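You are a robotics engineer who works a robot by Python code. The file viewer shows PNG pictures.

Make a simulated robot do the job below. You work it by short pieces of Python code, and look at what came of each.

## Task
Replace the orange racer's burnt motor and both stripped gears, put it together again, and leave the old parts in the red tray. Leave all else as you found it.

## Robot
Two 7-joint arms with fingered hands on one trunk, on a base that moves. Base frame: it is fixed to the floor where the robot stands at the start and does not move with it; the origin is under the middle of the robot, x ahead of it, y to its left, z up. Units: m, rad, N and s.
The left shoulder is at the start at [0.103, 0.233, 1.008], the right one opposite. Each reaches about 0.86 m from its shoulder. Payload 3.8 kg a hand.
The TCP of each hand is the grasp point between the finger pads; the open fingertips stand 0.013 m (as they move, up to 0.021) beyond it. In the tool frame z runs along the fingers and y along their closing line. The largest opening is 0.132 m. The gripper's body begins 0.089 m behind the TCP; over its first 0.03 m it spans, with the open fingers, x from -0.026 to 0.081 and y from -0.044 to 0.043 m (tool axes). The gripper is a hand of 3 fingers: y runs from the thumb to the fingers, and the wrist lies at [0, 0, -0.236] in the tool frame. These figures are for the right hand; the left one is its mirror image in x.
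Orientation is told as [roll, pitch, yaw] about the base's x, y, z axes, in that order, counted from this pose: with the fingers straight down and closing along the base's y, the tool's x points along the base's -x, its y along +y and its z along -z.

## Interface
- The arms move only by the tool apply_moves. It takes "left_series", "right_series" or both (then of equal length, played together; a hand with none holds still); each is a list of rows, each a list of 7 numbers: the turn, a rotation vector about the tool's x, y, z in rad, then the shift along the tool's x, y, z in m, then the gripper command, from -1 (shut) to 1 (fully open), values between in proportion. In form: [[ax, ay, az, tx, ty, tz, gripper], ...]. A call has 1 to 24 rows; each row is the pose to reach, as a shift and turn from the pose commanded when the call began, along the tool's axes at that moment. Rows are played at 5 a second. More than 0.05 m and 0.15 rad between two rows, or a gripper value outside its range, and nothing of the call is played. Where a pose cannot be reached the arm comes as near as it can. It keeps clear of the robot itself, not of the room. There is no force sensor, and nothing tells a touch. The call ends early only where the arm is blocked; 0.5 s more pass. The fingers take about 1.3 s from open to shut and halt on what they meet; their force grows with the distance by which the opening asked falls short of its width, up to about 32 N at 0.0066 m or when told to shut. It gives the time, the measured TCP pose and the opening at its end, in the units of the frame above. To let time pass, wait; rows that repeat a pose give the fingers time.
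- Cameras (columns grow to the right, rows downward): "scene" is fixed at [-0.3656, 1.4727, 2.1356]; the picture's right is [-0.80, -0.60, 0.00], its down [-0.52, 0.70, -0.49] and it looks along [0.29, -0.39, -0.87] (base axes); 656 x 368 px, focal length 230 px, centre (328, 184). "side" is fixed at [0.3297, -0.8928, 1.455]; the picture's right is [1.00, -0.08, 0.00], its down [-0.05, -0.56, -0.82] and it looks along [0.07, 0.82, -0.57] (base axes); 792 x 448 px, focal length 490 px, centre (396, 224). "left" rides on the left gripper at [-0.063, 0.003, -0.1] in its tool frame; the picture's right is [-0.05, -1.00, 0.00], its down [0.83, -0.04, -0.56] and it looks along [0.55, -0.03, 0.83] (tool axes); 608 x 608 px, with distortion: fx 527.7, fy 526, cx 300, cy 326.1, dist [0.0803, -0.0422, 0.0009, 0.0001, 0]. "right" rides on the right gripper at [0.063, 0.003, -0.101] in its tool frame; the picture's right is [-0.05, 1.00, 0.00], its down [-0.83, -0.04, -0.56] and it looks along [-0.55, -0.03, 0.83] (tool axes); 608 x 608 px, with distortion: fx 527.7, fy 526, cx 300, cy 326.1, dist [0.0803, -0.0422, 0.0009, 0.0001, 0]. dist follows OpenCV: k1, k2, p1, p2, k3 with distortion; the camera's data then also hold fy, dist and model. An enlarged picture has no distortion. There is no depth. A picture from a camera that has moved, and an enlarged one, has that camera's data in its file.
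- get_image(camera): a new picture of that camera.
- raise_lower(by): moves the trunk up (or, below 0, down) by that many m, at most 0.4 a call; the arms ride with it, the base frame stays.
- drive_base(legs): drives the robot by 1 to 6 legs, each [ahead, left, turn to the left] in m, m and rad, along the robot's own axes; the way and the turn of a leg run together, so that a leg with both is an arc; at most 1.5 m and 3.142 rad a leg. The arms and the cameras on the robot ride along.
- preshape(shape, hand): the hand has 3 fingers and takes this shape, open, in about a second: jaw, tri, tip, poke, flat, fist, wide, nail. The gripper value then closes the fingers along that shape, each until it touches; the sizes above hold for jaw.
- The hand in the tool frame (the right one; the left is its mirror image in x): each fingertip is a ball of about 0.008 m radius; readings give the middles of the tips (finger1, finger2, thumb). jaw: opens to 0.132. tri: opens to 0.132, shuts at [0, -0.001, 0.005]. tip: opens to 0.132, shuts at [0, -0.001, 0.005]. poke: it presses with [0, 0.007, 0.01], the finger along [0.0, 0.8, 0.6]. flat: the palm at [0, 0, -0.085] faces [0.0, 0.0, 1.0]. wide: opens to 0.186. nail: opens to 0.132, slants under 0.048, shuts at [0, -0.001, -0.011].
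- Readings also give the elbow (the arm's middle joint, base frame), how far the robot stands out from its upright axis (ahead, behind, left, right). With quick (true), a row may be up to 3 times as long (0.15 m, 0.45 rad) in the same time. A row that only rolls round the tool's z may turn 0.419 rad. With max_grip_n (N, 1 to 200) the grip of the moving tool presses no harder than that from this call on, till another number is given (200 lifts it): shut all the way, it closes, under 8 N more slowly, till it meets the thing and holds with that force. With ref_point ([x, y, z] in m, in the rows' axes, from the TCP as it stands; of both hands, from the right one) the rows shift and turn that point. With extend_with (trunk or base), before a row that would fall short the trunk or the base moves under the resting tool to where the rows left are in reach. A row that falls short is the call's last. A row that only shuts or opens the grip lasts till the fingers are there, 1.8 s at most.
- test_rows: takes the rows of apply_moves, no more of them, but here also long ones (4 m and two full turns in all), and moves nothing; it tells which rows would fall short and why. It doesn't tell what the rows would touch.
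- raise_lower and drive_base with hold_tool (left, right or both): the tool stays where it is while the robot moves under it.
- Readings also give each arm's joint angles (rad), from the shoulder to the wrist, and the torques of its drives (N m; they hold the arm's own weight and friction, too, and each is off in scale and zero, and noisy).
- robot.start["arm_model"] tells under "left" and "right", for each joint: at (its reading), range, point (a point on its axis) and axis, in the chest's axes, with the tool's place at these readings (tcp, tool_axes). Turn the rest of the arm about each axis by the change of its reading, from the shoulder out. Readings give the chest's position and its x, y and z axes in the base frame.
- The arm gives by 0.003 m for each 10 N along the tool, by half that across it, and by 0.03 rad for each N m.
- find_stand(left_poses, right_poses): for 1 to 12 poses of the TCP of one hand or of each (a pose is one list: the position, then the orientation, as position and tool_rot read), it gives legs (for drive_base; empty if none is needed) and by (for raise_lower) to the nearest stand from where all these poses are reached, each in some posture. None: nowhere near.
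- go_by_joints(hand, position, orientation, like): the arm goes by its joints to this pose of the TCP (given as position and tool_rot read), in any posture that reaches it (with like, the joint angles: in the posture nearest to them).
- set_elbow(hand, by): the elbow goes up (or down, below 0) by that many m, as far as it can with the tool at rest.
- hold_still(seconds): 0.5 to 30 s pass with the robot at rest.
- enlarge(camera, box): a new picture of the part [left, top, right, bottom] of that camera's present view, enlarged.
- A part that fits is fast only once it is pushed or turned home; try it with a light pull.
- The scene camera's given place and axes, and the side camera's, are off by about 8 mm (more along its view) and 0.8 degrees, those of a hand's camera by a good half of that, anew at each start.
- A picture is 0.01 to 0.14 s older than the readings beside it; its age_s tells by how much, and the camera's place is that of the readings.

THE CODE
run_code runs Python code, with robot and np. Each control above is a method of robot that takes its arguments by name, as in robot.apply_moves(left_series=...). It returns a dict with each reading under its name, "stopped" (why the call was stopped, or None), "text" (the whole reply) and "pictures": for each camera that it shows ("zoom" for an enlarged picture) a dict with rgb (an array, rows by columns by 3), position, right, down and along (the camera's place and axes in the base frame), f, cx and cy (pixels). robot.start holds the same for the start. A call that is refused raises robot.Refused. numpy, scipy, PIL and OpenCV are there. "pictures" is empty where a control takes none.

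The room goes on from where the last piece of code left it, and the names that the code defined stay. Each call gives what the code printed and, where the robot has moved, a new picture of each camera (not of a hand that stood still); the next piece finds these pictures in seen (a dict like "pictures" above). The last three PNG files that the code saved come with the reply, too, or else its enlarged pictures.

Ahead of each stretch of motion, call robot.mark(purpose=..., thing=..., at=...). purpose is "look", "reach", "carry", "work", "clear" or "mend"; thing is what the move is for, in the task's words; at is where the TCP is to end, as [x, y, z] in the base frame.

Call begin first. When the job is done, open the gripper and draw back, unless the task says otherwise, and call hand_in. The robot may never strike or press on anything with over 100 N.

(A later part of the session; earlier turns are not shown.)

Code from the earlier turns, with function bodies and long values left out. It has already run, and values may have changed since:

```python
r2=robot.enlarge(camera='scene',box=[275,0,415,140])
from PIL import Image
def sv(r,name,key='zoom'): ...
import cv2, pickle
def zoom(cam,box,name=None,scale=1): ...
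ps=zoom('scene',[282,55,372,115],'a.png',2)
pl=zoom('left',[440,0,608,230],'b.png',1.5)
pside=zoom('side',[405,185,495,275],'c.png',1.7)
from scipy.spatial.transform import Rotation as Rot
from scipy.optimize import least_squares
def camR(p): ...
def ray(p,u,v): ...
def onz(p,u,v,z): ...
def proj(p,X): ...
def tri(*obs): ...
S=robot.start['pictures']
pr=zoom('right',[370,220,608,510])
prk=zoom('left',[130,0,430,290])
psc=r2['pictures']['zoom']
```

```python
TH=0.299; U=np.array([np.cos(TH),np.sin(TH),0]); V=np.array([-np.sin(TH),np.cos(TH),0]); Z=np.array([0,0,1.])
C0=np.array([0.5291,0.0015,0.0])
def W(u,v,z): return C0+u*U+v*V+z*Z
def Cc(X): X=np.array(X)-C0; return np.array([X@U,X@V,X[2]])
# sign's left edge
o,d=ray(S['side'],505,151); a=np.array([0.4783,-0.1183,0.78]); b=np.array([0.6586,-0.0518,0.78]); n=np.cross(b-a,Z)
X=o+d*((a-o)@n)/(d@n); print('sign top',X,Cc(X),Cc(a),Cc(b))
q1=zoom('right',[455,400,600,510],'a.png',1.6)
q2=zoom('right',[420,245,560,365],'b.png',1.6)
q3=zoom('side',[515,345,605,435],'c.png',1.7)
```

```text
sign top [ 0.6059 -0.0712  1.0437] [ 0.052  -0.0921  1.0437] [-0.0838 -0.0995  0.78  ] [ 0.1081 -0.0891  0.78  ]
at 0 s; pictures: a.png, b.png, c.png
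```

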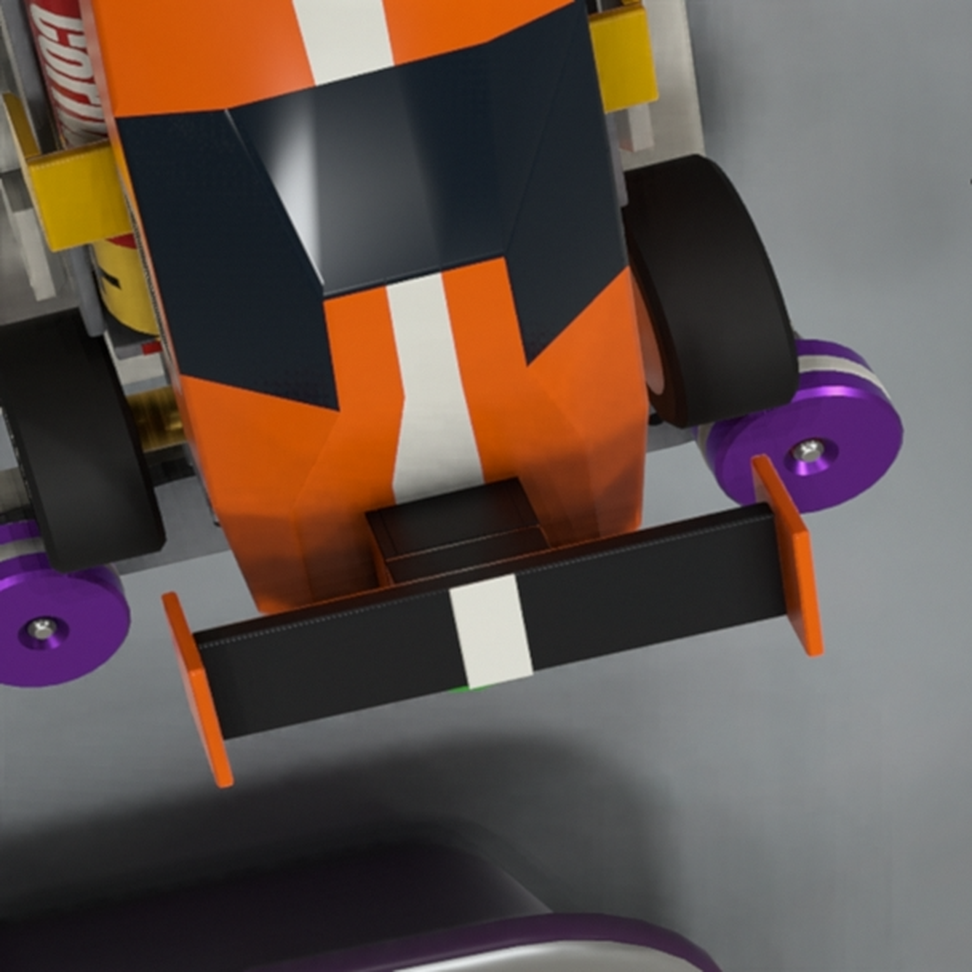

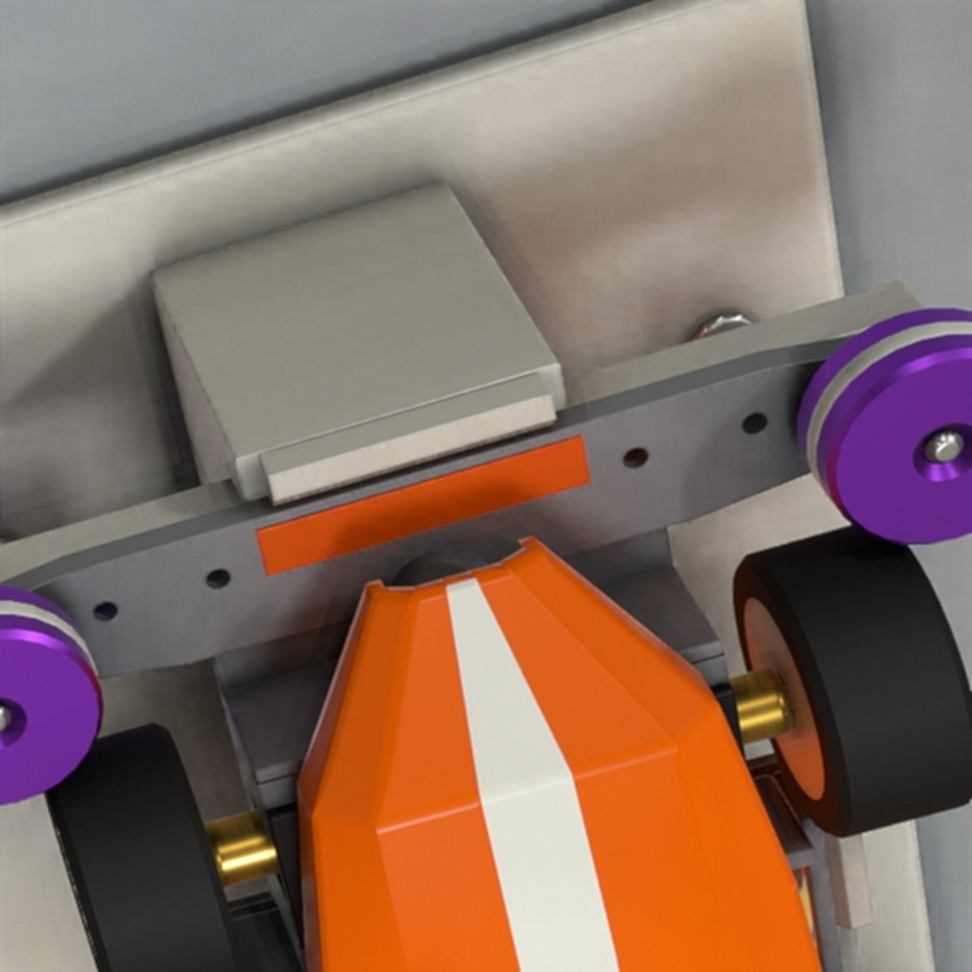

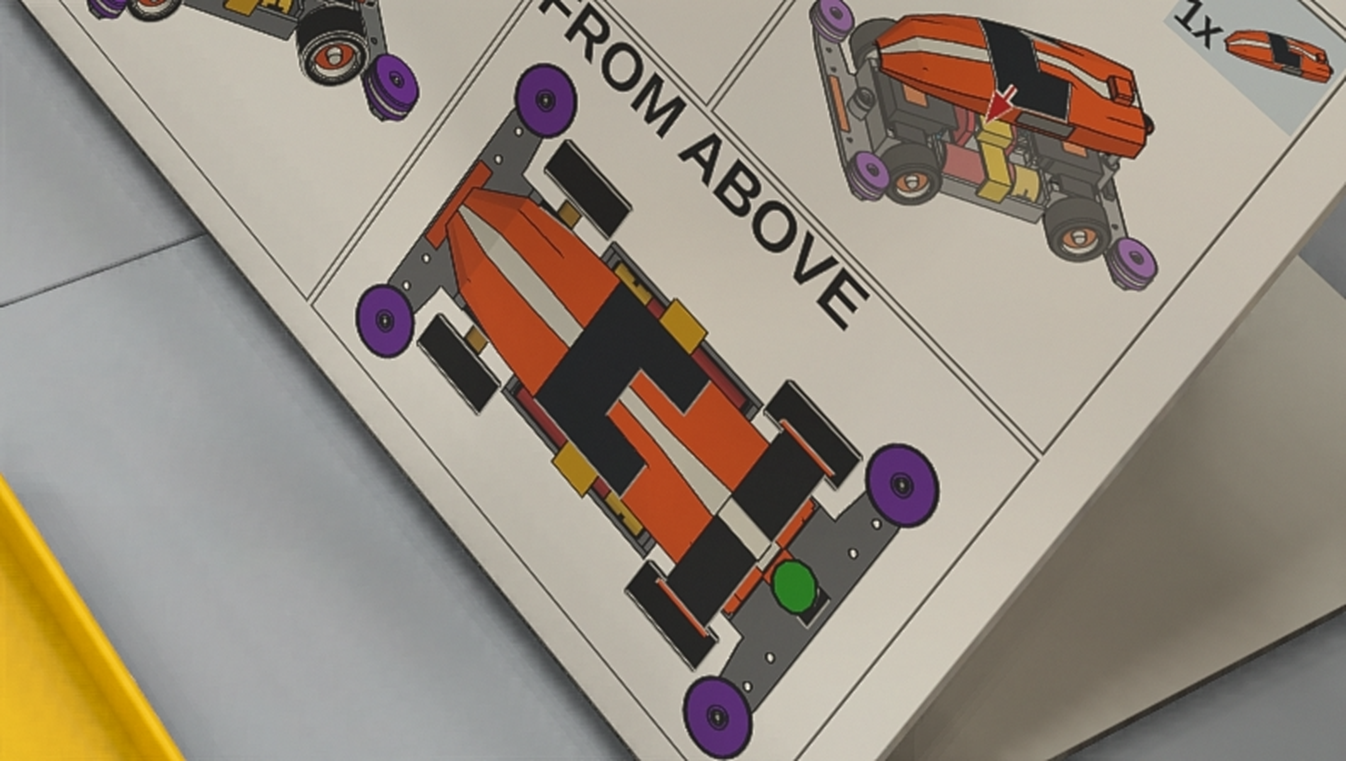

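```python
R0=np.diag([-1.,1,-1])
def RofRPY(rpy): return Rot.from_euler('xyz',rpy).as_matrix()@R0
def RPYof(R): return Rot.from_matrix(R@R0).as_euler('xyz')
def Rd(yaw,tv=0,tu=0):
    # fingers down with this yaw; then tilted about car's V axis by tv and about car's U axis by tu
    return Rot.from_rotvec(U*tu).as_matrix()@Rot.from_rotvec(V*tv).as_matrix()@RofRPY([0,0,yaw])
last=robot.start
def meas(h='left',r=None):
    r=r or last
    return np.array(r[h+'_position']),RofRPY(r[h+'_tool_rot'])
cmd={h:meas(h) for h in('left','right')}
grip={'left':1.0,'right':1.0}
def row(h,p,R,g):
    p0,Rr=cmd[h]
    return list(map(float,list(Rot.from_matrix(Rr.T@R).as_rotvec())+list(Rr.T@(np.array(p)-p0))+[g]))
def test(h,poses):
    r=robot.test_rows(**{h+'_series':[row(h,p,R,0) for p,R in poses]}); return r['text']
print(test('left',[(W(0.066,0,0.93),Rd(TH)),(W(0.066,0,0.845),Rd(TH)),(W(0.066,0,0.93),Rd(TH)),(W(0,0,0.93),Rd(TH+1.57)),(W(0,0,0.83),Rd(TH+1.57)),(W(0,0,0.93),Rd(TH+1.57)),(W(-0.03,0.2,0.9),Rd(TH)),(W(-0.03,0.2,0.8),Rd(TH))]))
print(test('left',[(W(0.1,0.15,0.9),Rd(TH)),(W(0.1,0.15,0.79),Rd(TH)),(W(0.15,0.2,0.79),Rd(TH)),(W(0.15,0.2,0.9),Rd(TH)),([0.81,0.285,0.86],Rd(TH,-0.5)),([0.81,0.285,0.80],Rd(TH,-0.5))]))
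print(Cc([0.822,0.288,0.8]),Cc([0.6787,0.0794,0.82]),Cc([0.4868,0.2279,0.7854]),Cc([0.3698,0.1916,0.786]),Cc([0.311,0.2547,0.78]),Cc([0.4013,-0.0422,0.78]))
for n,X in dict(motor=[0.4288,0.1714,0.8],g1=[0.4656,0.2031,0.8],g2=[0.4774,0.1656,0.8],rib=[0.4995,0.1363,0.8],rib2=[0.4831,0.1133,0.8],r1a=[0.4404,0.1422,.8],r2b=[0.4256,0.0825,.8]).items(): print(n,Cc(X))
```

```text
every row is in reach
left fingertips at the last pose, as now bent (base frame): [[0.431, 0.258, 0.795], [0.408, 0.251, 0.795], [0.464, 0.112, 0.796]]
every row is in reach
left fingertips at the last pose, as now bent (base frame): [[0.801, 0.359, 0.801], [0.781, 0.353, 0.79], [0.834, 0.214, 0.796]]
[0.3643 0.1875 0.8   ] [0.1659 0.0304 0.82  ] [0.0263 0.2288 0.7854] [-0.0962  0.2286  0.786 ] [-0.1338  0.3062  0.78  ] [-0.135  -0.0041  0.78  ]
motor [-0.0458  0.1919  0.8   ]
g1 [-0.0013  0.2114  0.8   ]
g2 [-0.0011  0.172   0.8   ]
rib [0.0114 0.1375 0.8   ]
rib2 [-0.011   0.1204  0.8   ]
r1a [-0.0433  0.1606  0.8   ]
r2b [-0.075   0.1079  0.8   ]
at 0 s; pictures: scene, side
```

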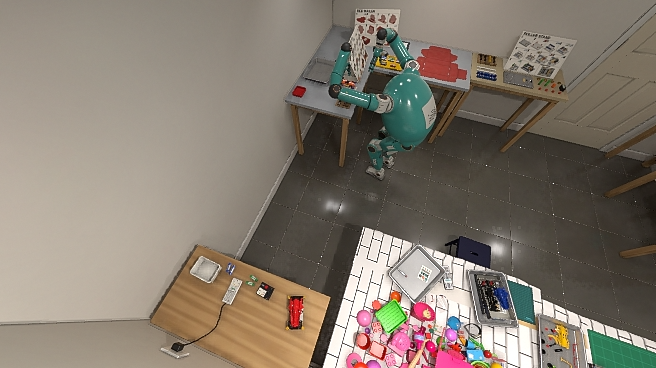

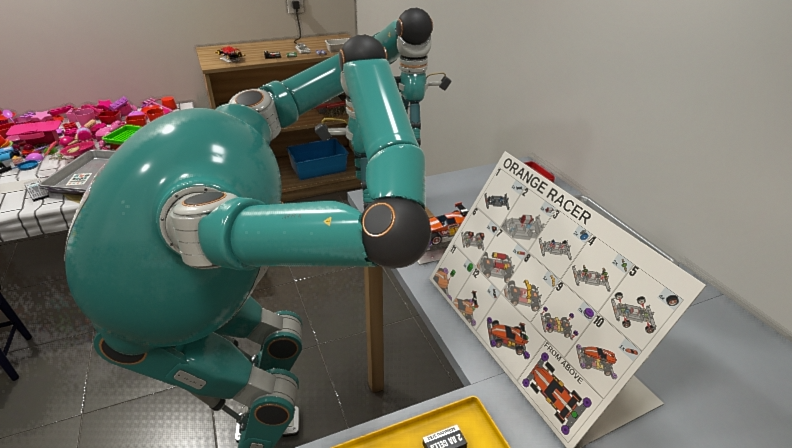

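```python
PIC={}
def keep(name,cam,box=None):
    if box is None: p=robot.get_image(camera=cam)['pictures'][cam]
    else: p=robot.enlarge(camera=cam,box=box)['pictures']['zoom']
    p=dict(p); p['cam']=cam
    if cam in('left','right'): p['hand']=meas(cam)
    PIC[name]=p; return p
def show(p,name='a.png',scale=1.0):
    im=Image.fromarray(p['rgb'] if isinstance(p,dict) else p)
    if scale!=1: im=im.resize((int(im.width*scale),int(im.height*scale)),Image.LANCZOS)
    im.save(name)
keep('L0','left'); keep('R0','right')
keep('L0_gears','left',[160,30,310,160]); keep('L0_motor','left',[200,130,320,250]); keep('L0_cr','left',[295,120,430,240]); keep('L0_car','left',[440,0,608,230])
keep('R0_front','right',[395,245,580,400]); keep('R0_rear','right',[440,370,600,510])
robot.mark(purpose='reach',thing="the orange racer's body lock",at=list(map(float,W(0.066,0,0.85))))
last=robot.preshape(shape='tip',hand='left')
print(last['text'])
show(PIC['L0_gears'],'a.png'); show(PIC['L0_motor'],'b.png')
```

```text
t: 0.9
left_position: [0.4641, 0.149, 0.9859]
left_tool_rot: [-0.001, -0.001, 0.001]
left_grip_width: 0.1321
left_shape: tip
left_fingertips: [[-0.012, 0.0747, 0.005], [0.0125, 0.0743, 0.0047], [0.0002, -0.0748, 0.0042]]
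left_joint angles: [2.185, 1.119, -0.894, 1.813, -1.22, 2.011, -0.258]
left_joint torques: [13.55, 4.09, 5.36, -1.27, -0.08, 0.06, -0.09]
left_elbow: [0.3693, 0.3954, 1.0877]
right_position: [0.3514, -0.1233, 0.9984]
right_tool_rot: [0.0, -0.001, 0.0]
right_grip_width: 0.1318
right_shape: jaw
right_fingertips: [[0.0122, 0.0743, 0.0041], [-0.0119, 0.0744, 0.0047], [-0.0002, -0.0748, 0.0041]]
right_joint angles: [2.21, 1.066, -0.724, 2.124, 2.164, -2.011, 0.187]
right_joint torques: [12.08, 1.35, 4.31, -2.72, 0.04, -0.07, 0.09]
right_elbow: [0.3751, -0.3864, 1.0926]
trunk travel left (down, up): [-0.3, 0.182]
robot x, y, heading: [0.0035, 0.0005, -0.001]
stands out: [0.552, 0.289, 0.471, 0.459]
chest position: [0.0545, -0.0005, 1.0015]
chest axes: [[0.8432, 0.0, -0.5375], [0.0, 1.0, 0.0], [0.5375, 0.0, 0.8432]]
at 1 s; pictures: scene, side, a.png, b.png
```

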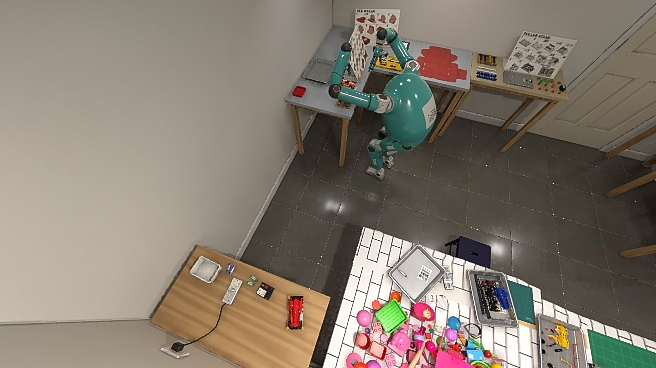

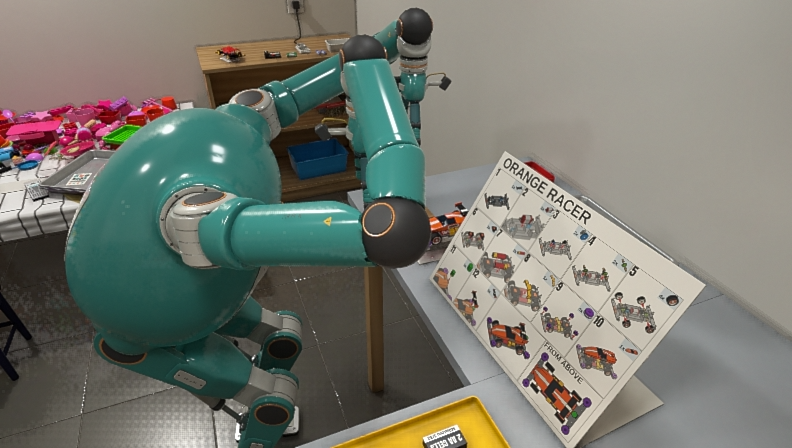

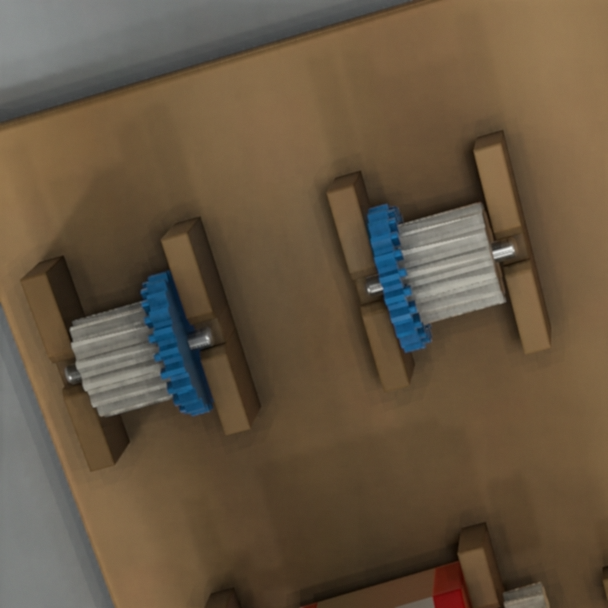

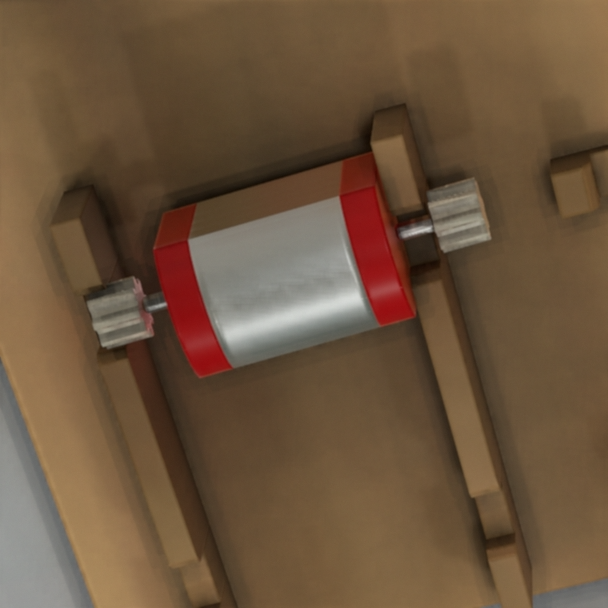

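```python
from scipy.spatial.transform import Slerp
def G(w): return float(np.clip(2*w/0.132-1,-1,1))
LOG=[]
def play(h,poses,**kw):
    """poses: list of (p,R,g) absolute; one per row"""
    global last
    for i in range(0,len(poses),24):
        ch=poses[i:i+24]
        rows=[row(h,*x) for x in ch]
        r=robot.apply_moves(**{h+'_series':rows},**kw)
        last=r; LOG.append({k:v for k,v in r.items() if k!='pictures'})
        cmd[h]=(np.array(ch[-1][0]),ch[-1][1]); grip[h]=ch[-1][2]
        if r['stopped']:
            print('STOPPED',r['stopped']); print(r['text'][:600]); cmd[h]=meas(h); return r
    return r
def path(h,wps,g=None,step=0.04,astep=0.12,rnd=0.015,ease=True,gspan=(0,0.7),minrows=1):
    """wps: list of (p,R or None). rounded corners, eased ends. g: final grip command"""
    P=[cmd[h][0]]; Rs=[cmd[h][1]]
    for p,R in wps: P.append(np.array(p,float)); Rs.append(Rs[-1] if R is None else R)
    # dense polyline
    dp=[P[0]]; dr=[Rs[0]]
    for i in range(len(P)-1):
        L=np.linalg.norm(P[i+1]-P[i]); rv=Rot.from_matrix(Rs[i].T@Rs[i+1]).as_rotvec()
        n=max(2,int(max(L/0.0005,np.linalg.norm(rv)/(0.0005*astep/step))))
        for k in range(1,n+1):
            dp.append(P[i]+(P[i+1]-P[i])*k/n); dr.append(Rs[i]@Rot.from_rotvec(rv*k/n).as_matrix())
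    dp=np.array(dp); N=len(dp)
    w=int(rnd/0.0005)
    if len(P)>2 and w>0:
        sp=dp.copy()
        for k in range(N):
            ww=min(w,k,N-1-k); sp[k]=dp[k-ww:k+ww+1].mean(0)
        dp=sp
    tot=(N-1)*0.0005
    n=max(minrows,int(np.ceil(tot/step*(1.3 if ease else 1.0)-1e-6)))
    t=np.arange(1,n+1)/n
    if ease:
        a=0.22; vm=1/(1-a)
        s=np.where(t<a,vm*t*t/(2*a),np.where(t>1-a,1-vm*(1-t)**2/(2*a),vm*(t-a/2)))
    else: s=t
    g0=grip[h]; g1=g0 if g is None else g
    out=[]
    for tt,ss in zip(t,s):
        x=ss*(N-1); k=min(int(x),N-2); f=x-k
        p=dp[k]*(1-f)+dp[k+1]*f; R=dr[int(round(x))]
        gf=np.clip((tt-gspan[0])/(gspan[1]-gspan[0]),0,1)
        out.append((p,R,float(g0+(g1-g0)*gf)))
    return out
def st(h='left'):
    p,R=meas(h); tips=np.array(last[h+'_fingertips'])
    print('t',last['t'],'tcp(car)',Cc(p),'cmd',Cc(cmd[h][0]),'rpy',np.array(last[h+'_tool_rot']),'w',last[h+'_grip_width'])
    print(' tips tool',tips.tolist()); print(' tips car',[Cc(p+R@t).round(4).tolist() for t in tips])
    print(' q',last[h+'_joint angles'],'tau',last[h+'_joint torques'])
def mark(purpose,thing,at): robot.mark(purpose=purpose,thing=thing,at=[round(float(x),4) for x in at])
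mark('reach',"the orange racer's body lock",W(0.07,0,0.92))
play('left',path('left',[(W(0.07,0.0,0.92),Rd(TH))],g=G(0.03),gspan=(0,0.5),minrows=8))
st(); st('right')
```

```text
t 3.0 tcp(car) [0.0705 0.0012 0.9195] cmd [ 0.07 -0.    0.92] rpy [0.004 0.006 0.3  ] w 0.0298
 tips tool [[-0.012, 0.0169, 0.0032], [0.0121, 0.0168, 0.003], [0.0001, -0.0218, 0.0013]]
 tips car [[0.0824, 0.0181, 0.9163], [0.0583, 0.018, 0.9166], [0.0704, -0.0206, 0.9181]]
 q [2.374, 0.668, -1.37, 1.112, -1.323, 1.728, -0.286] tau [17.82, 4.25, 4.96, -1.4, 0.0, 0.06, -0.07]
t 3.0 tcp(car) [-0.2066 -0.0668  0.9985] cmd [-0.2065 -0.0668  0.9984] rpy [ 0.    -0.001  0.   ] w 0.1318
 tips tool [[0.0122, 0.0743, 0.0041], [-0.0119, 0.0744, 0.0047], [-0.0002, -0.0748, 0.0041]]
 tips car [[-0.1964, 0.0078, 0.9944], [-0.1734, 0.0008, 0.9938], [-0.2285, -0.1383, 0.9944]]
 q [2.211, 1.066, -0.724, 2.124, 2.164, -2.011, 0.187] tau [11.78, 2.09, 4.24, -2.41, 0.02, 0.07, 0.06]
at 3 s; pictures: scene, left, side
```

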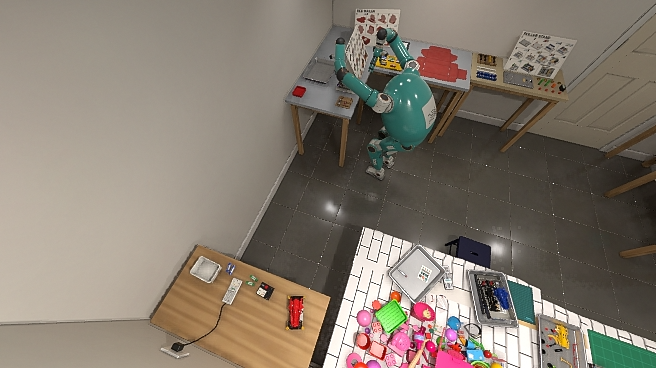

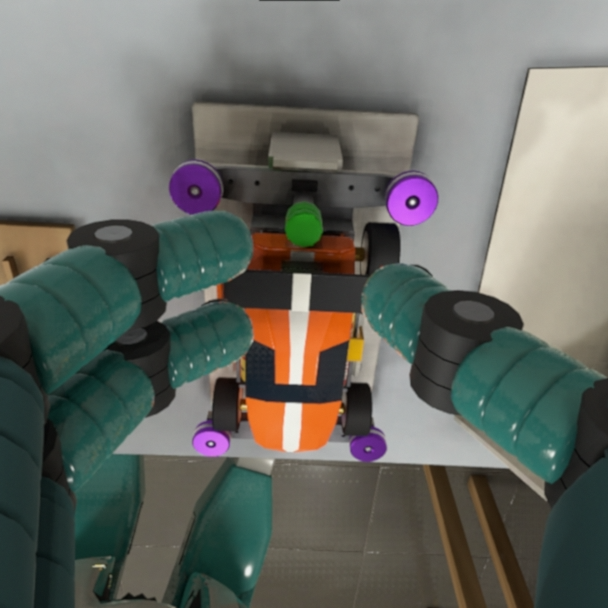

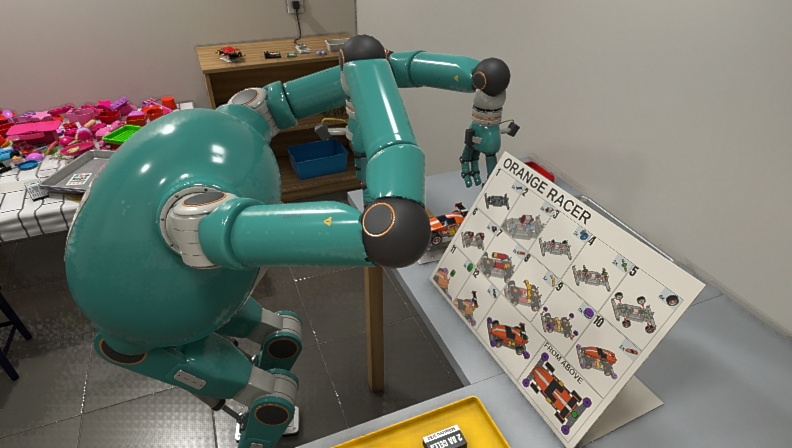

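```python
keep('L1','left')
show(keep('L1_rear','left',[160,90,450,380]),'a.png',1.6)
show(keep('L1_front','left',[180,290,400,480]),'b.png',1.5)
show(keep('R1','right'),'c.png')
```

```text
at 3 s; pictures: a.png, b.png, c.png
```

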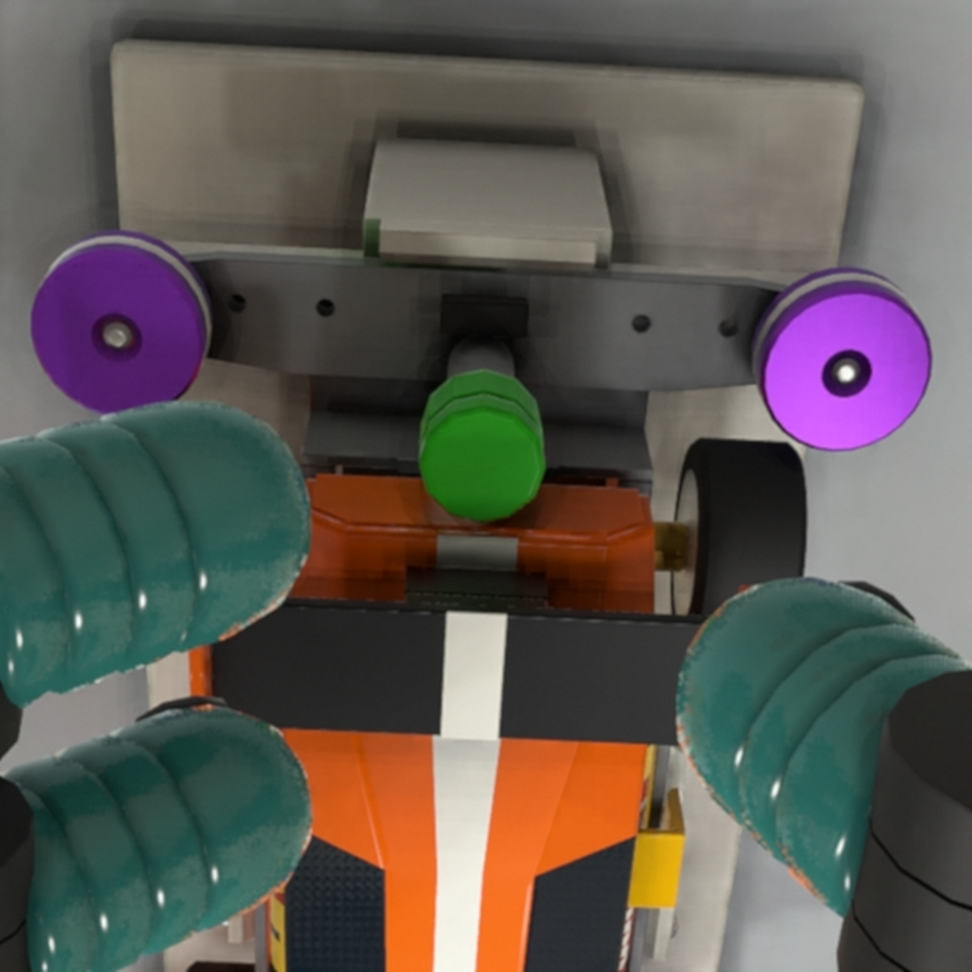

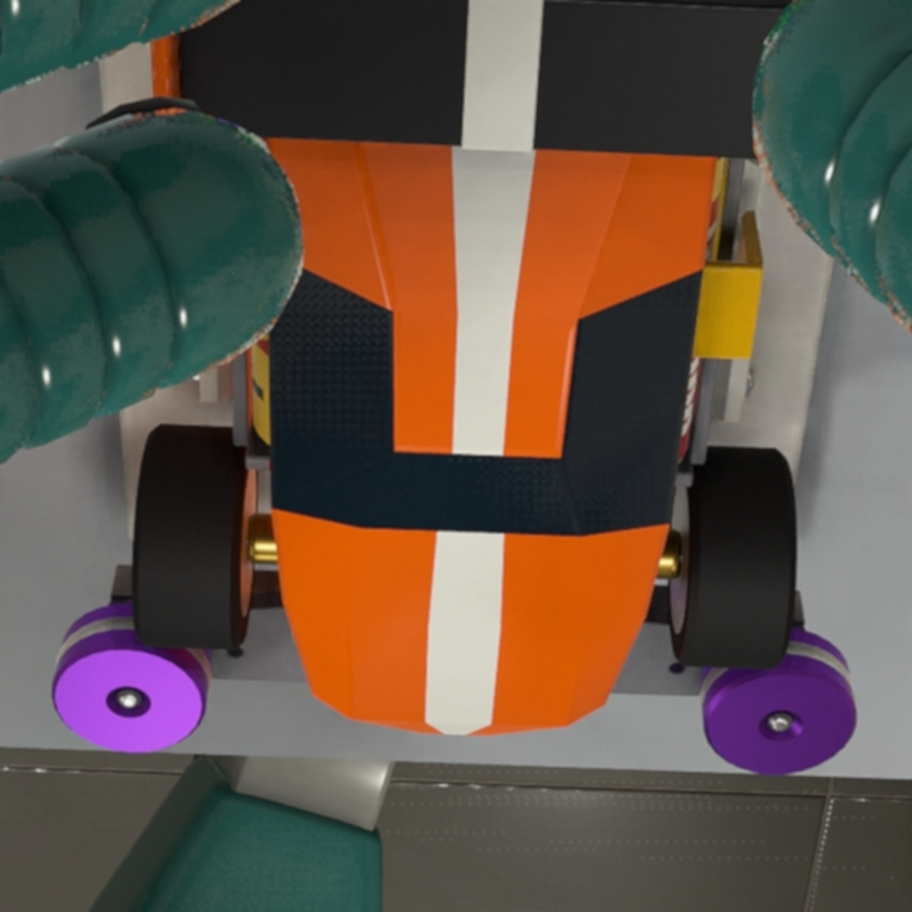

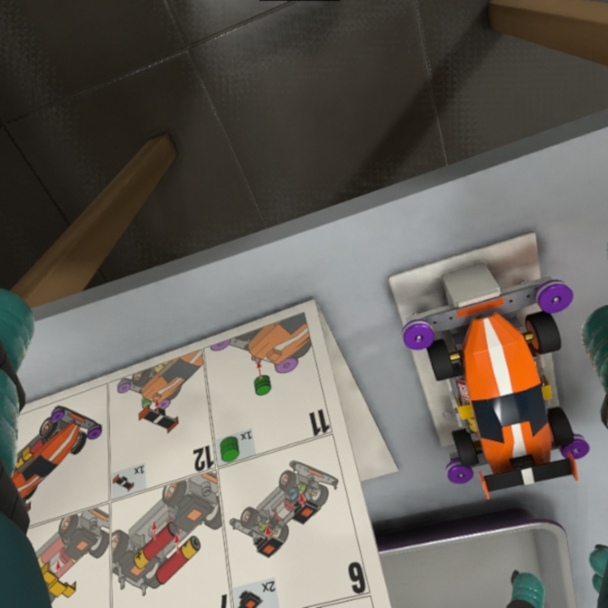

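```python
PIC['q1']=dict(q1,cam='right',hand=meas('right',robot.start)); PIC['q2']=dict(q2,cam='right',hand=meas('right',robot.start)); PIC['pr']=dict(pr,cam='right',hand=meas('right',robot.start))
PIC['pl']=dict(pl,cam='left',hand=meas('left',robot.start)); PIC['prk']=dict(prk,cam='left',hand=meas('left',robot.start))
PIC['pside']=dict(pside,cam='side'); PIC['ps']=dict(ps,cam='scene')
OBS=[]; BALL=[]
def obs(pic,sc,**k):
    for n,(u,v) in k.items(): OBS.append((pic,n,(u+.5)/sc-.5,(v+.5)/sc-.5))
def ball(pic,sc,tipw,pts):
    for u,v in pts: BALL.append((pic,np.array(tipw),(u+.5)/sc-.5,(v+.5)/sc-.5))
def tipsw(h='left',r=None):
    r=r or last; p,R=meas(h,r); return [p+R@np.array(t) for t in r[h+'_fingertips']]
obs('L1_rear',1.6,rP=(118,335),rM=(847,373),wsRP=(447,612),wsRM=(508,614),wsFP=(441,738),wsFM=(499,740))
obs('L1_front',1.5,fP=(128,700),fM=(780,722),ckP=(395,451),ckM=(562,457),ck2P=(393,311),ck2M=(580,319),stP=(436,531),stM=(503,533),clipRM=(762,265),clipFM=(752,359))
obs('q1',1.6,rP=(808,451),rM=(42,629),wsFM=(450,588),wsFP=(515,575),wsRM=(469,688),wsRP=(533,675),ckM=(324,300),ckP=(503,257),ck2M=(339,410),ck2P=(527,365),stM=(316,85),stP=(393,66),clipFM=(28,160),clipRM=(50,251))
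obs('q2',1.6,fP=(944,446),hfP2=(755,423),hfP1=(636,456))
obs('pr',1,fM=(183,248),plFP=(420,27))
obs('pl',1.5,fP=(700,660),hfP1=(854,599),plFP=(503,692))
tw=tipsw()
ball('L1_rear',1.6,tw[0],[(200,402),(250,412),(290,450),(310,520),(300,570),(275,610)])
ball('L1_rear',1.6,tw[1],[(205,708),(260,720),(295,755),(311,800),(300,850),(275,890)])
ball('L1_rear',1.6,tw[2],[(800,578),(740,592),(700,628),(679,690),(684,745)])
CAL={c:np.zeros(6) for c in('left','right','side','scene')}
def cal(p,C=None):
    if isinstance(p,str): p=PIC[p]
    d=(C or CAL)[p['cam']]; R=camR(p); q=dict(p)
    q['position']=np.array(p['position'])+R@d[3:]; R2=R@Rot.from_rotvec(d[:3]).as_matrix()
    q['right'],q['down'],q['along']=R2.T; return q
PTS={}
def bundle(verbose=True,sball=0.0004):
    global CAL,RB
    from collections import Counter
    cnt=Counter(o[1] for o in OBS); names=[n for n in cnt if cnt[n]>1]; O=[o for o in OBS if cnt[o[1]]>1]
    X0=np.array([tri(*[(cal(o[0]),o[2],o[3]) for o in O if o[1]==n])[0] for n in names])
    cams=list(CAL); pics=sorted({o[0] for o in O}|{b[0] for b in BALL})
    loc=lambda o,u,v: camR(PIC[o]).T@ray(PIC[o],u,v)[1]
    dO=[loc(o[0],o[2],o[3]) for o in O]; dB=[loc(b[0],b[2],b[3]) for b in BALL]; idx={n:i for i,n in enumerate(names)}
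    def f(x):
        C={c:x[6*i:6*i+6] for i,c in enumerate(cams)}; X=x[25:].reshape(-1,3); rb=x[24]
        cp={k:cal(k,C) for k in pics}; cr={k:camR(cp[k]) for k in pics}; r=[]
        for o,d in zip(O,dO):
            c=cr[o[0]].T@(X[idx[o[1]]]-cp[o[0]]['position']); s=0.0002 if PIC[o[0]]['cam'] in('left','right') else 0.001
            r+=list((c[:2]-d[:2]/d[2]*c[2])/s)
        for b,d in zip(BALL,dB):
            c=cr[b[0]].T@(b[1]-cp[b[0]]['position']); r.append((np.linalg.norm(np.cross(c,d))-rb)/sball)
        for c in cams:
            k=1 if c in('left','right') else 1.8
            r+=list(C[c][:3]/(0.006*k))+list(C[c][3:]/(0.003*k))
        r.append((rb-0.008)/0.0005)
        return np.array(r)
    x0=np.concatenate([CAL[c] for c in cams]+[[0.008],X0.ravel()])
    s=least_squares(f,x0,x_scale=0.001,loss='soft_l1',f_scale=2.0)
    CAL={c:s.x[6*i:6*i+6] for i,c in enumerate(cams)}; RB=s.x[24]
    for n,X in zip(names,s.x[25:].reshape(-1,3)): PTS[n]=X
    r=f(s.x); ro=r[:2*len(O)].reshape(-1,2)
    print('rms',np.sqrt((ro**2).mean()).round(2),'ball',RB.round(4),np.sqrt((r[2*len(O):2*len(O)+len(BALL)]**2).mean()).round(2))
    print({c:CAL[c].round(4).tolist() for c in cams})
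    print('worst',[(O[i][0],O[i][1],ro[i].round(1).tolist()) for i in np.argsort(-np.abs(ro).max(1))[:4]])
    if verbose:
        for n in names: print(n,Cc(PTS[n]))
bundle()
```

```text
rms 0.32 ball 0.0071 1.54
{'left': [-0.0031, -0.0001, 0.0031, 0.0005, 0.0027, -0.0008], 'right': [-0.0015, -0.0025, -0.0013, -0.0027, -0.0024, -0.0033], 'side': [-0.0, -0.0, 0.0, -0.0, -0.0, 0.0], 'scene': [-0.0, -0.0, -0.0, -0.0, 0.0, -0.0]}
worst [('L1_front', 'clipFM', [-1.1, 0.0]), ('q1', 'clipFM', [-1.0, 0.4]), ('L1_front', 'clipRM', [0.7, -0.0]), ('L1_front', 'stP', [0.6, -0.1])]
rP [0.0629 0.0382 0.8339]
rM [ 0.0629 -0.0418  0.8342]
wsRP [0.0474 0.0013 0.8647]
wsRM [ 0.0474 -0.0048  0.8646]
wsFP [0.0324 0.0013 0.8647]
wsFM [ 0.0324 -0.0048  0.8646]
fP [-0.0694  0.038   0.8337]
fM [-0.069  -0.042   0.8338]
ckP [-0.0052  0.0061  0.8604]
ckM [-0.0051 -0.0099  0.8604]
ck2P [0.0108 0.0068 0.8593]
ck2M [ 0.0108 -0.0105  0.8593]
stP [-0.023   0.0016  0.8519]
stM [-0.023  -0.0053  0.8519]
clipRM [ 0.0031 -0.0307  0.8385]
clipFM [-0.0093 -0.0308  0.8383]
hfP1 [-0.0704  0.0161  0.8244]
plFP [-0.0884  0.0451  0.7849]
at 3 s; pictures: none, as the robot has not moved
```

```python
def reframe():
    global C0,TH,U,V
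    c=(PTS['rP']+PTS['rM']+PTS['fP']+PTS['fM'])/4; d=(PTS['rP']+PTS['rM']-PTS['fP']-PTS['fM'])
    TH=float(np.arctan2(d[1],d[0])); U=np.array([np.cos(TH),np.sin(TH),0]); V=np.array([-np.sin(TH),np.cos(TH),0]); C0=np.array([c[0],c[1],0]); print('frame',C0,TH)
reframe()
r=robot.get_image(camera='left'); print(r['text'])
def draw(p,sc=1.0,balls=(),pts=(),lines=(),name='a.png',rb=0.008):
    if isinstance(p,str): p=PIC[p]
    q=cal(p); im=cv2.resize(p['rgb'],None,fx=sc,fy=sc,interpolation=cv2.INTER_CUBIC).copy()
    P=lambda X:(proj(q,X)+.5)*sc-.5
    I=lambda x:(int(round(x[0]*8)),int(round(x[1]*8)))
    for b in balls:
        d=b-q['position']; d/=np.linalg.norm(d); e1=np.cross(d,q['right']); e1/=np.linalg.norm(e1); e2=np.cross(d,e1)
        pp=[P(b+rb*(np.cos(a)*e1+np.sin(a)*e2)) for a in np.linspace(0,2*np.pi,40)]
        for a,c in zip(pp,pp[1:]): cv2.line(im,I(a),I(c),(255,255,0),1,cv2.LINE_AA,3)
    for X in pts: cv2.circle(im,I(P(X)),24,(255,0,255),1,cv2.LINE_AA,3)
    for L in lines:
        for a,c in zip(L,L[1:]): cv2.line(im,I(P(a)),I(P(c)),(0,255,255),1,cv2.LINE_AA,3)
    Image.fromarray(im).save(name)
def at(p,sc,u,v,z=None,cu=None,cv=None):
    q=cal(p); o,d=ray(q,(u+.5)/sc-.5,(v+.5)/sc-.5)
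    if z is not None: t=(z-o[2])/d[2]
    elif cu is not None: t=(cu-(o-C0)@U)/(d@U)
    else: t=(cv-(o-C0)@V)/(d@V)
    return Cc(o+t*d)
def tr(*a):
    X,e=tri(*[(cal(p),(u+.5)/sc-.5,(v+.5)/sc-.5) for p,sc,u,v in a]); return Cc(X),e
print('lock top centre if u=.066',at('L1_rear',1.6,482,466,cu=0.066),at('L1_rear',1.6,420,464,cu=0.066),at('L1_rear',1.6,546,468,cu=0.066))
print('lock bottom rear',at('L1_rear',1.6,483,369,cu=0.066+0.006))
print('body rear',at('L1_rear',1.6,638,488,cv=-0.019),at('L1_rear',1.6,650,523,cv=-0.019))
keep('R1z','right',[480,520,608,608])
draw('L1_rear',1.6,balls=tipsw(),name='a.png')
draw('R1z',1.3,balls=tipsw(),name='b.png')
keep('S1','side',[440,95,540,195]); draw('S1',1.5,balls=tipsw(),name='c.png')
```

```text
frame [ 0.5266 -0.0012  0.    ] 0.3002839591849896
taken
lock top centre if u=.066 [0.066  0.0005 0.8638] [0.066  0.0064 0.864 ] [ 0.066  -0.0057  0.8636]
lock bottom rear [0.072  0.0006 0.8542]
body rear [ 0.049  -0.019   0.8294] [ 0.0512 -0.019   0.8434]
at 3 s; pictures: a.png, b.png, c.png
```

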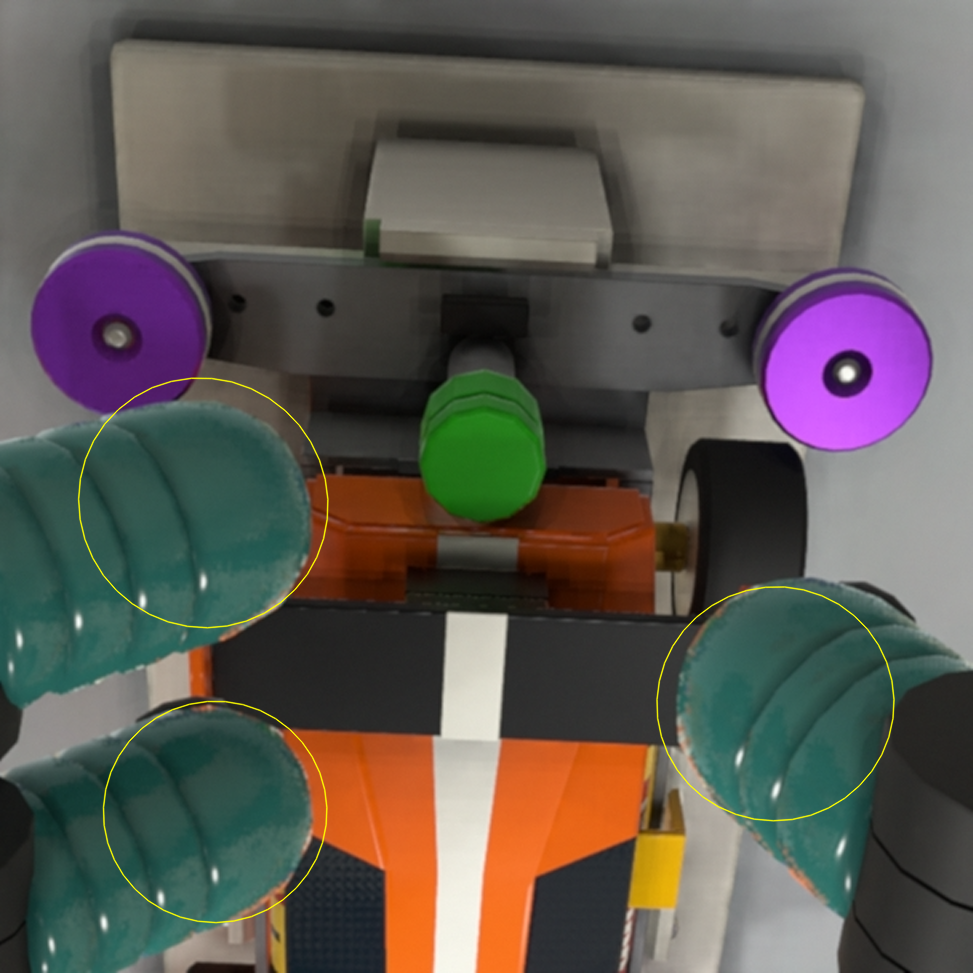

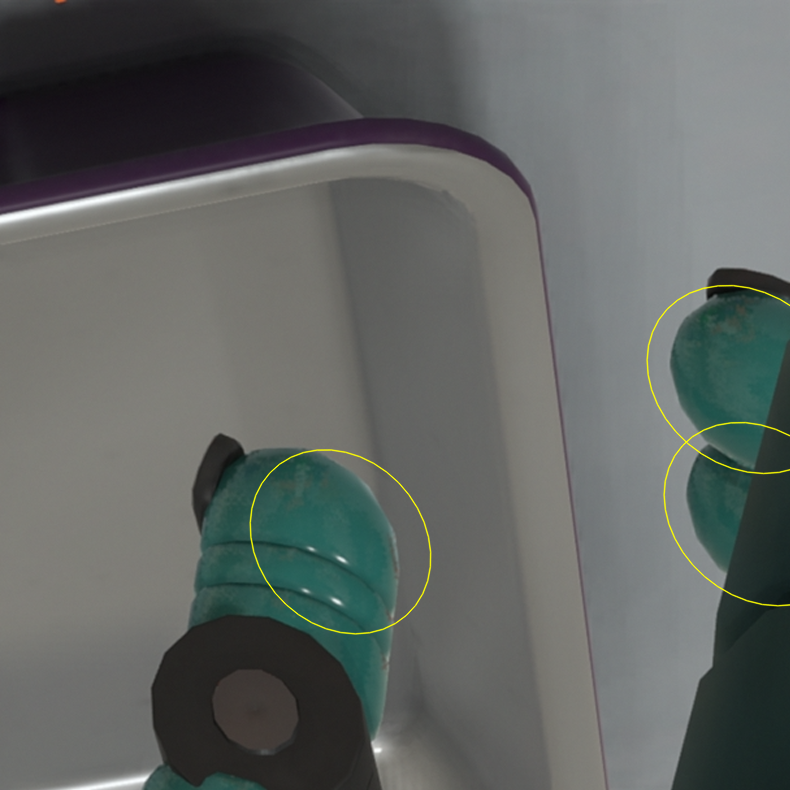

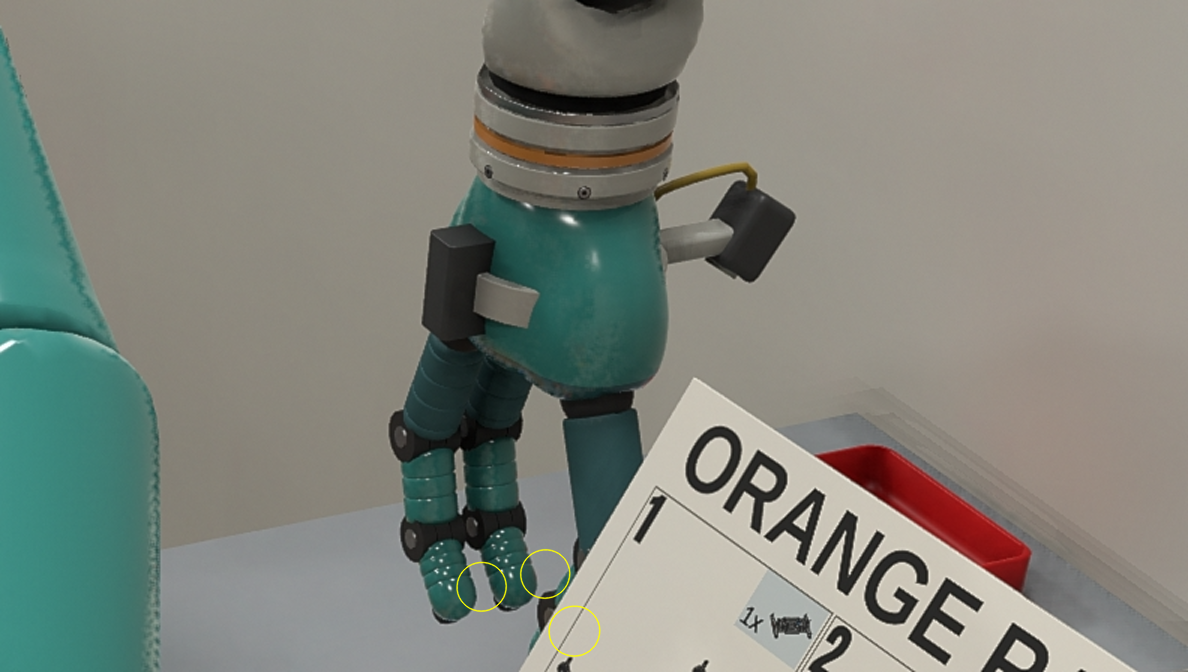

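```python
for n,(u,v) in dict(topF=(800,532),topR=(815,655),botF=(760,460)).items(): print('P',n,at('q1',1.6,u,v,cv=0.0262))
for n,(u,v) in dict(topF=(196,680),topR=(225,785),botF=(170,597)).items(): print('M',n,at('q1',1.6,u,v,cv=-0.0262))
print(at('q1',1.6,197,647,z=0.8647),at('q1',1.6,772,515,z=0.8647),at('q1',1.6,227,740,z=0.8647),at('q1',1.6,787,612,z=0.8647))
def tool_at(pic,sc,u,v,x):
    q=cal(pic); o,d=ray(q,(u+.5)/sc-.5,(v+.5)/sc-.5); p,R=PIC[pic]['hand']; o=R.T@(o-p); d=R.T@d
    return o+d*(x-o[0])/d[0]
for x in(-0.020,-0.022): print('f1 knuckle',tool_at('L1',1,114,232,x),tool_at('L1',1,70,240,x),tool_at('L1',1,158,228,x))
for x in(-0.009,-0.011): print('th knuckle',tool_at('L1',1,472,310,x),tool_at('L1',1,425,305,x),tool_at('L1',1,521,318,x))
p,R=meas('left')
for x in (0.009,0.011):
    o,d=ray(cal('R1z'),255/1.3,711/1.3); o=R.T@(o-p); d=R.T@d; print('th knuckle from right',o+d*(x-o[0])/d[0])
    o,d=ray(cal('R1z'),220/1.3,435/1.3); o=R.T@(o-p); d=R.T@d; print('th nail',o+d*(0-o[0])/d[0])
print(tr(('L1_rear',1.6,482,466),('q1',1.6,470,600)))
show(keep('Sc1','scene',[320,75,370,120]),'a.png',1.5)
```

```text
P topF [0.0274 0.0262 0.8734]
P topR [0.045  0.0262 0.8734]
P botF [0.0276 0.0262 0.8645]
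M topF [ 0.0703 -0.0262  0.8416]
M topR [ 0.0861 -0.0262  0.8434]
M botF [ 0.0642 -0.0262  0.8353]
[ 0.0355 -0.0268  0.8647] [0.0354 0.0266 0.8647] [ 0.0502 -0.0263  0.8647] [0.0496 0.0268 0.8647]
f1 knuckle [-0.02    0.0342 -0.0123] [-0.02    0.0406 -0.0165] [-0.02    0.0269 -0.0095]
f1 knuckle [-0.022   0.0327 -0.0166] [-0.022   0.0387 -0.0207] [-0.022   0.0258 -0.014 ]
th knuckle [-0.009  -0.0336 -0.0164] [-0.009  -0.0248 -0.0153] [-0.009  -0.0423 -0.0186]
th knuckle [-0.011  -0.0323 -0.0197] [-0.011  -0.0238 -0.0186] [-0.011  -0.0406 -0.0218]
th knuckle from right [ 0.009  -0.0347 -0.0173]
th nail [-0.     -0.0292  0.0137]
th knuckle from right [ 0.011  -0.0347 -0.0182]
th nail [-0.     -0.0292  0.0137]
(array([0.059 , 0.0008, 0.8482]), [0.0008, 0.0008])
at 3 s; pictures: a.png
```

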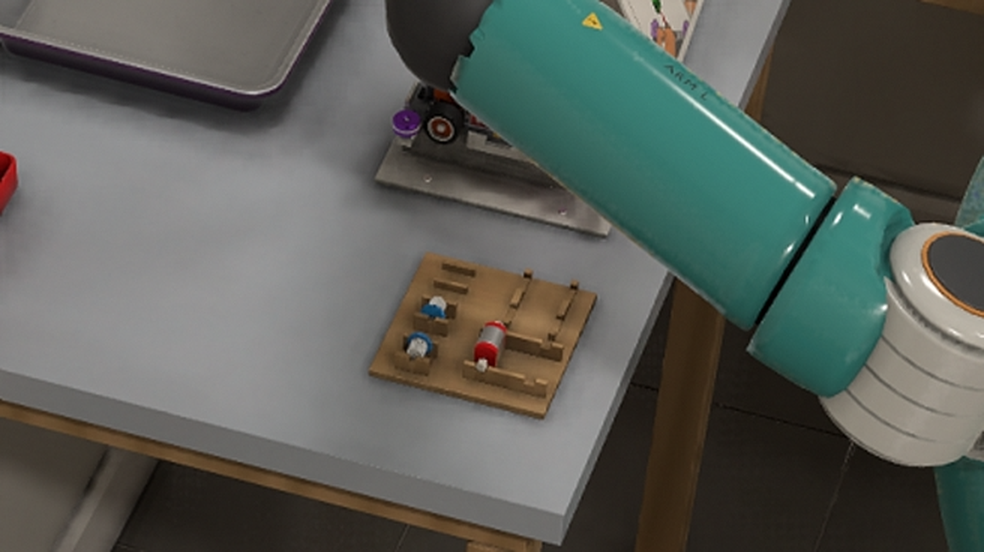

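```python
def tcp_for(Xw,R,off): return np.array(Xw)-R@np.array(off)
Rk=Rd(TH-0.21)
tgt=tcp_for(W(0.066,0.0,0.883),Rk,[0.006,-0.002,0.003])
play('left',path('left',[(tgt,Rk)],g=G(0.025),minrows=4))
st()
keep('L2','left'); keep('L2z','left',[150,130,450,430]); draw('L2z',1.6,balls=tipsw(),name='a.png')
keep('R2z','right',[440,440,608,608]); draw('R2z',1.3,balls=tipsw(),name='b.png')
```

```text
t 4.3 tcp(car) [0.072  0.0001 0.8849] cmd [0.0723 0.0007 0.886 ] rpy [-0.004  0.001  0.089] w 0.0245
 tips tool [[-0.0125, 0.0195, 0.0047], [0.0117, 0.0198, 0.0054], [0.0004, -0.0225, 0.0036]]
 tips car [[0.0883, 0.0166, 0.8801], [0.0647, 0.0219, 0.8794], [0.0669, -0.0218, 0.8814]]
 q [2.313, 0.681, -1.37, 1.18, -1.361, 1.674, -0.463] tau [17.37, 5.41, 6.09, -0.83, -0.13, -0.07, -0.1]
at 4 s; pictures: scene, left, side, a.png, b.png
```

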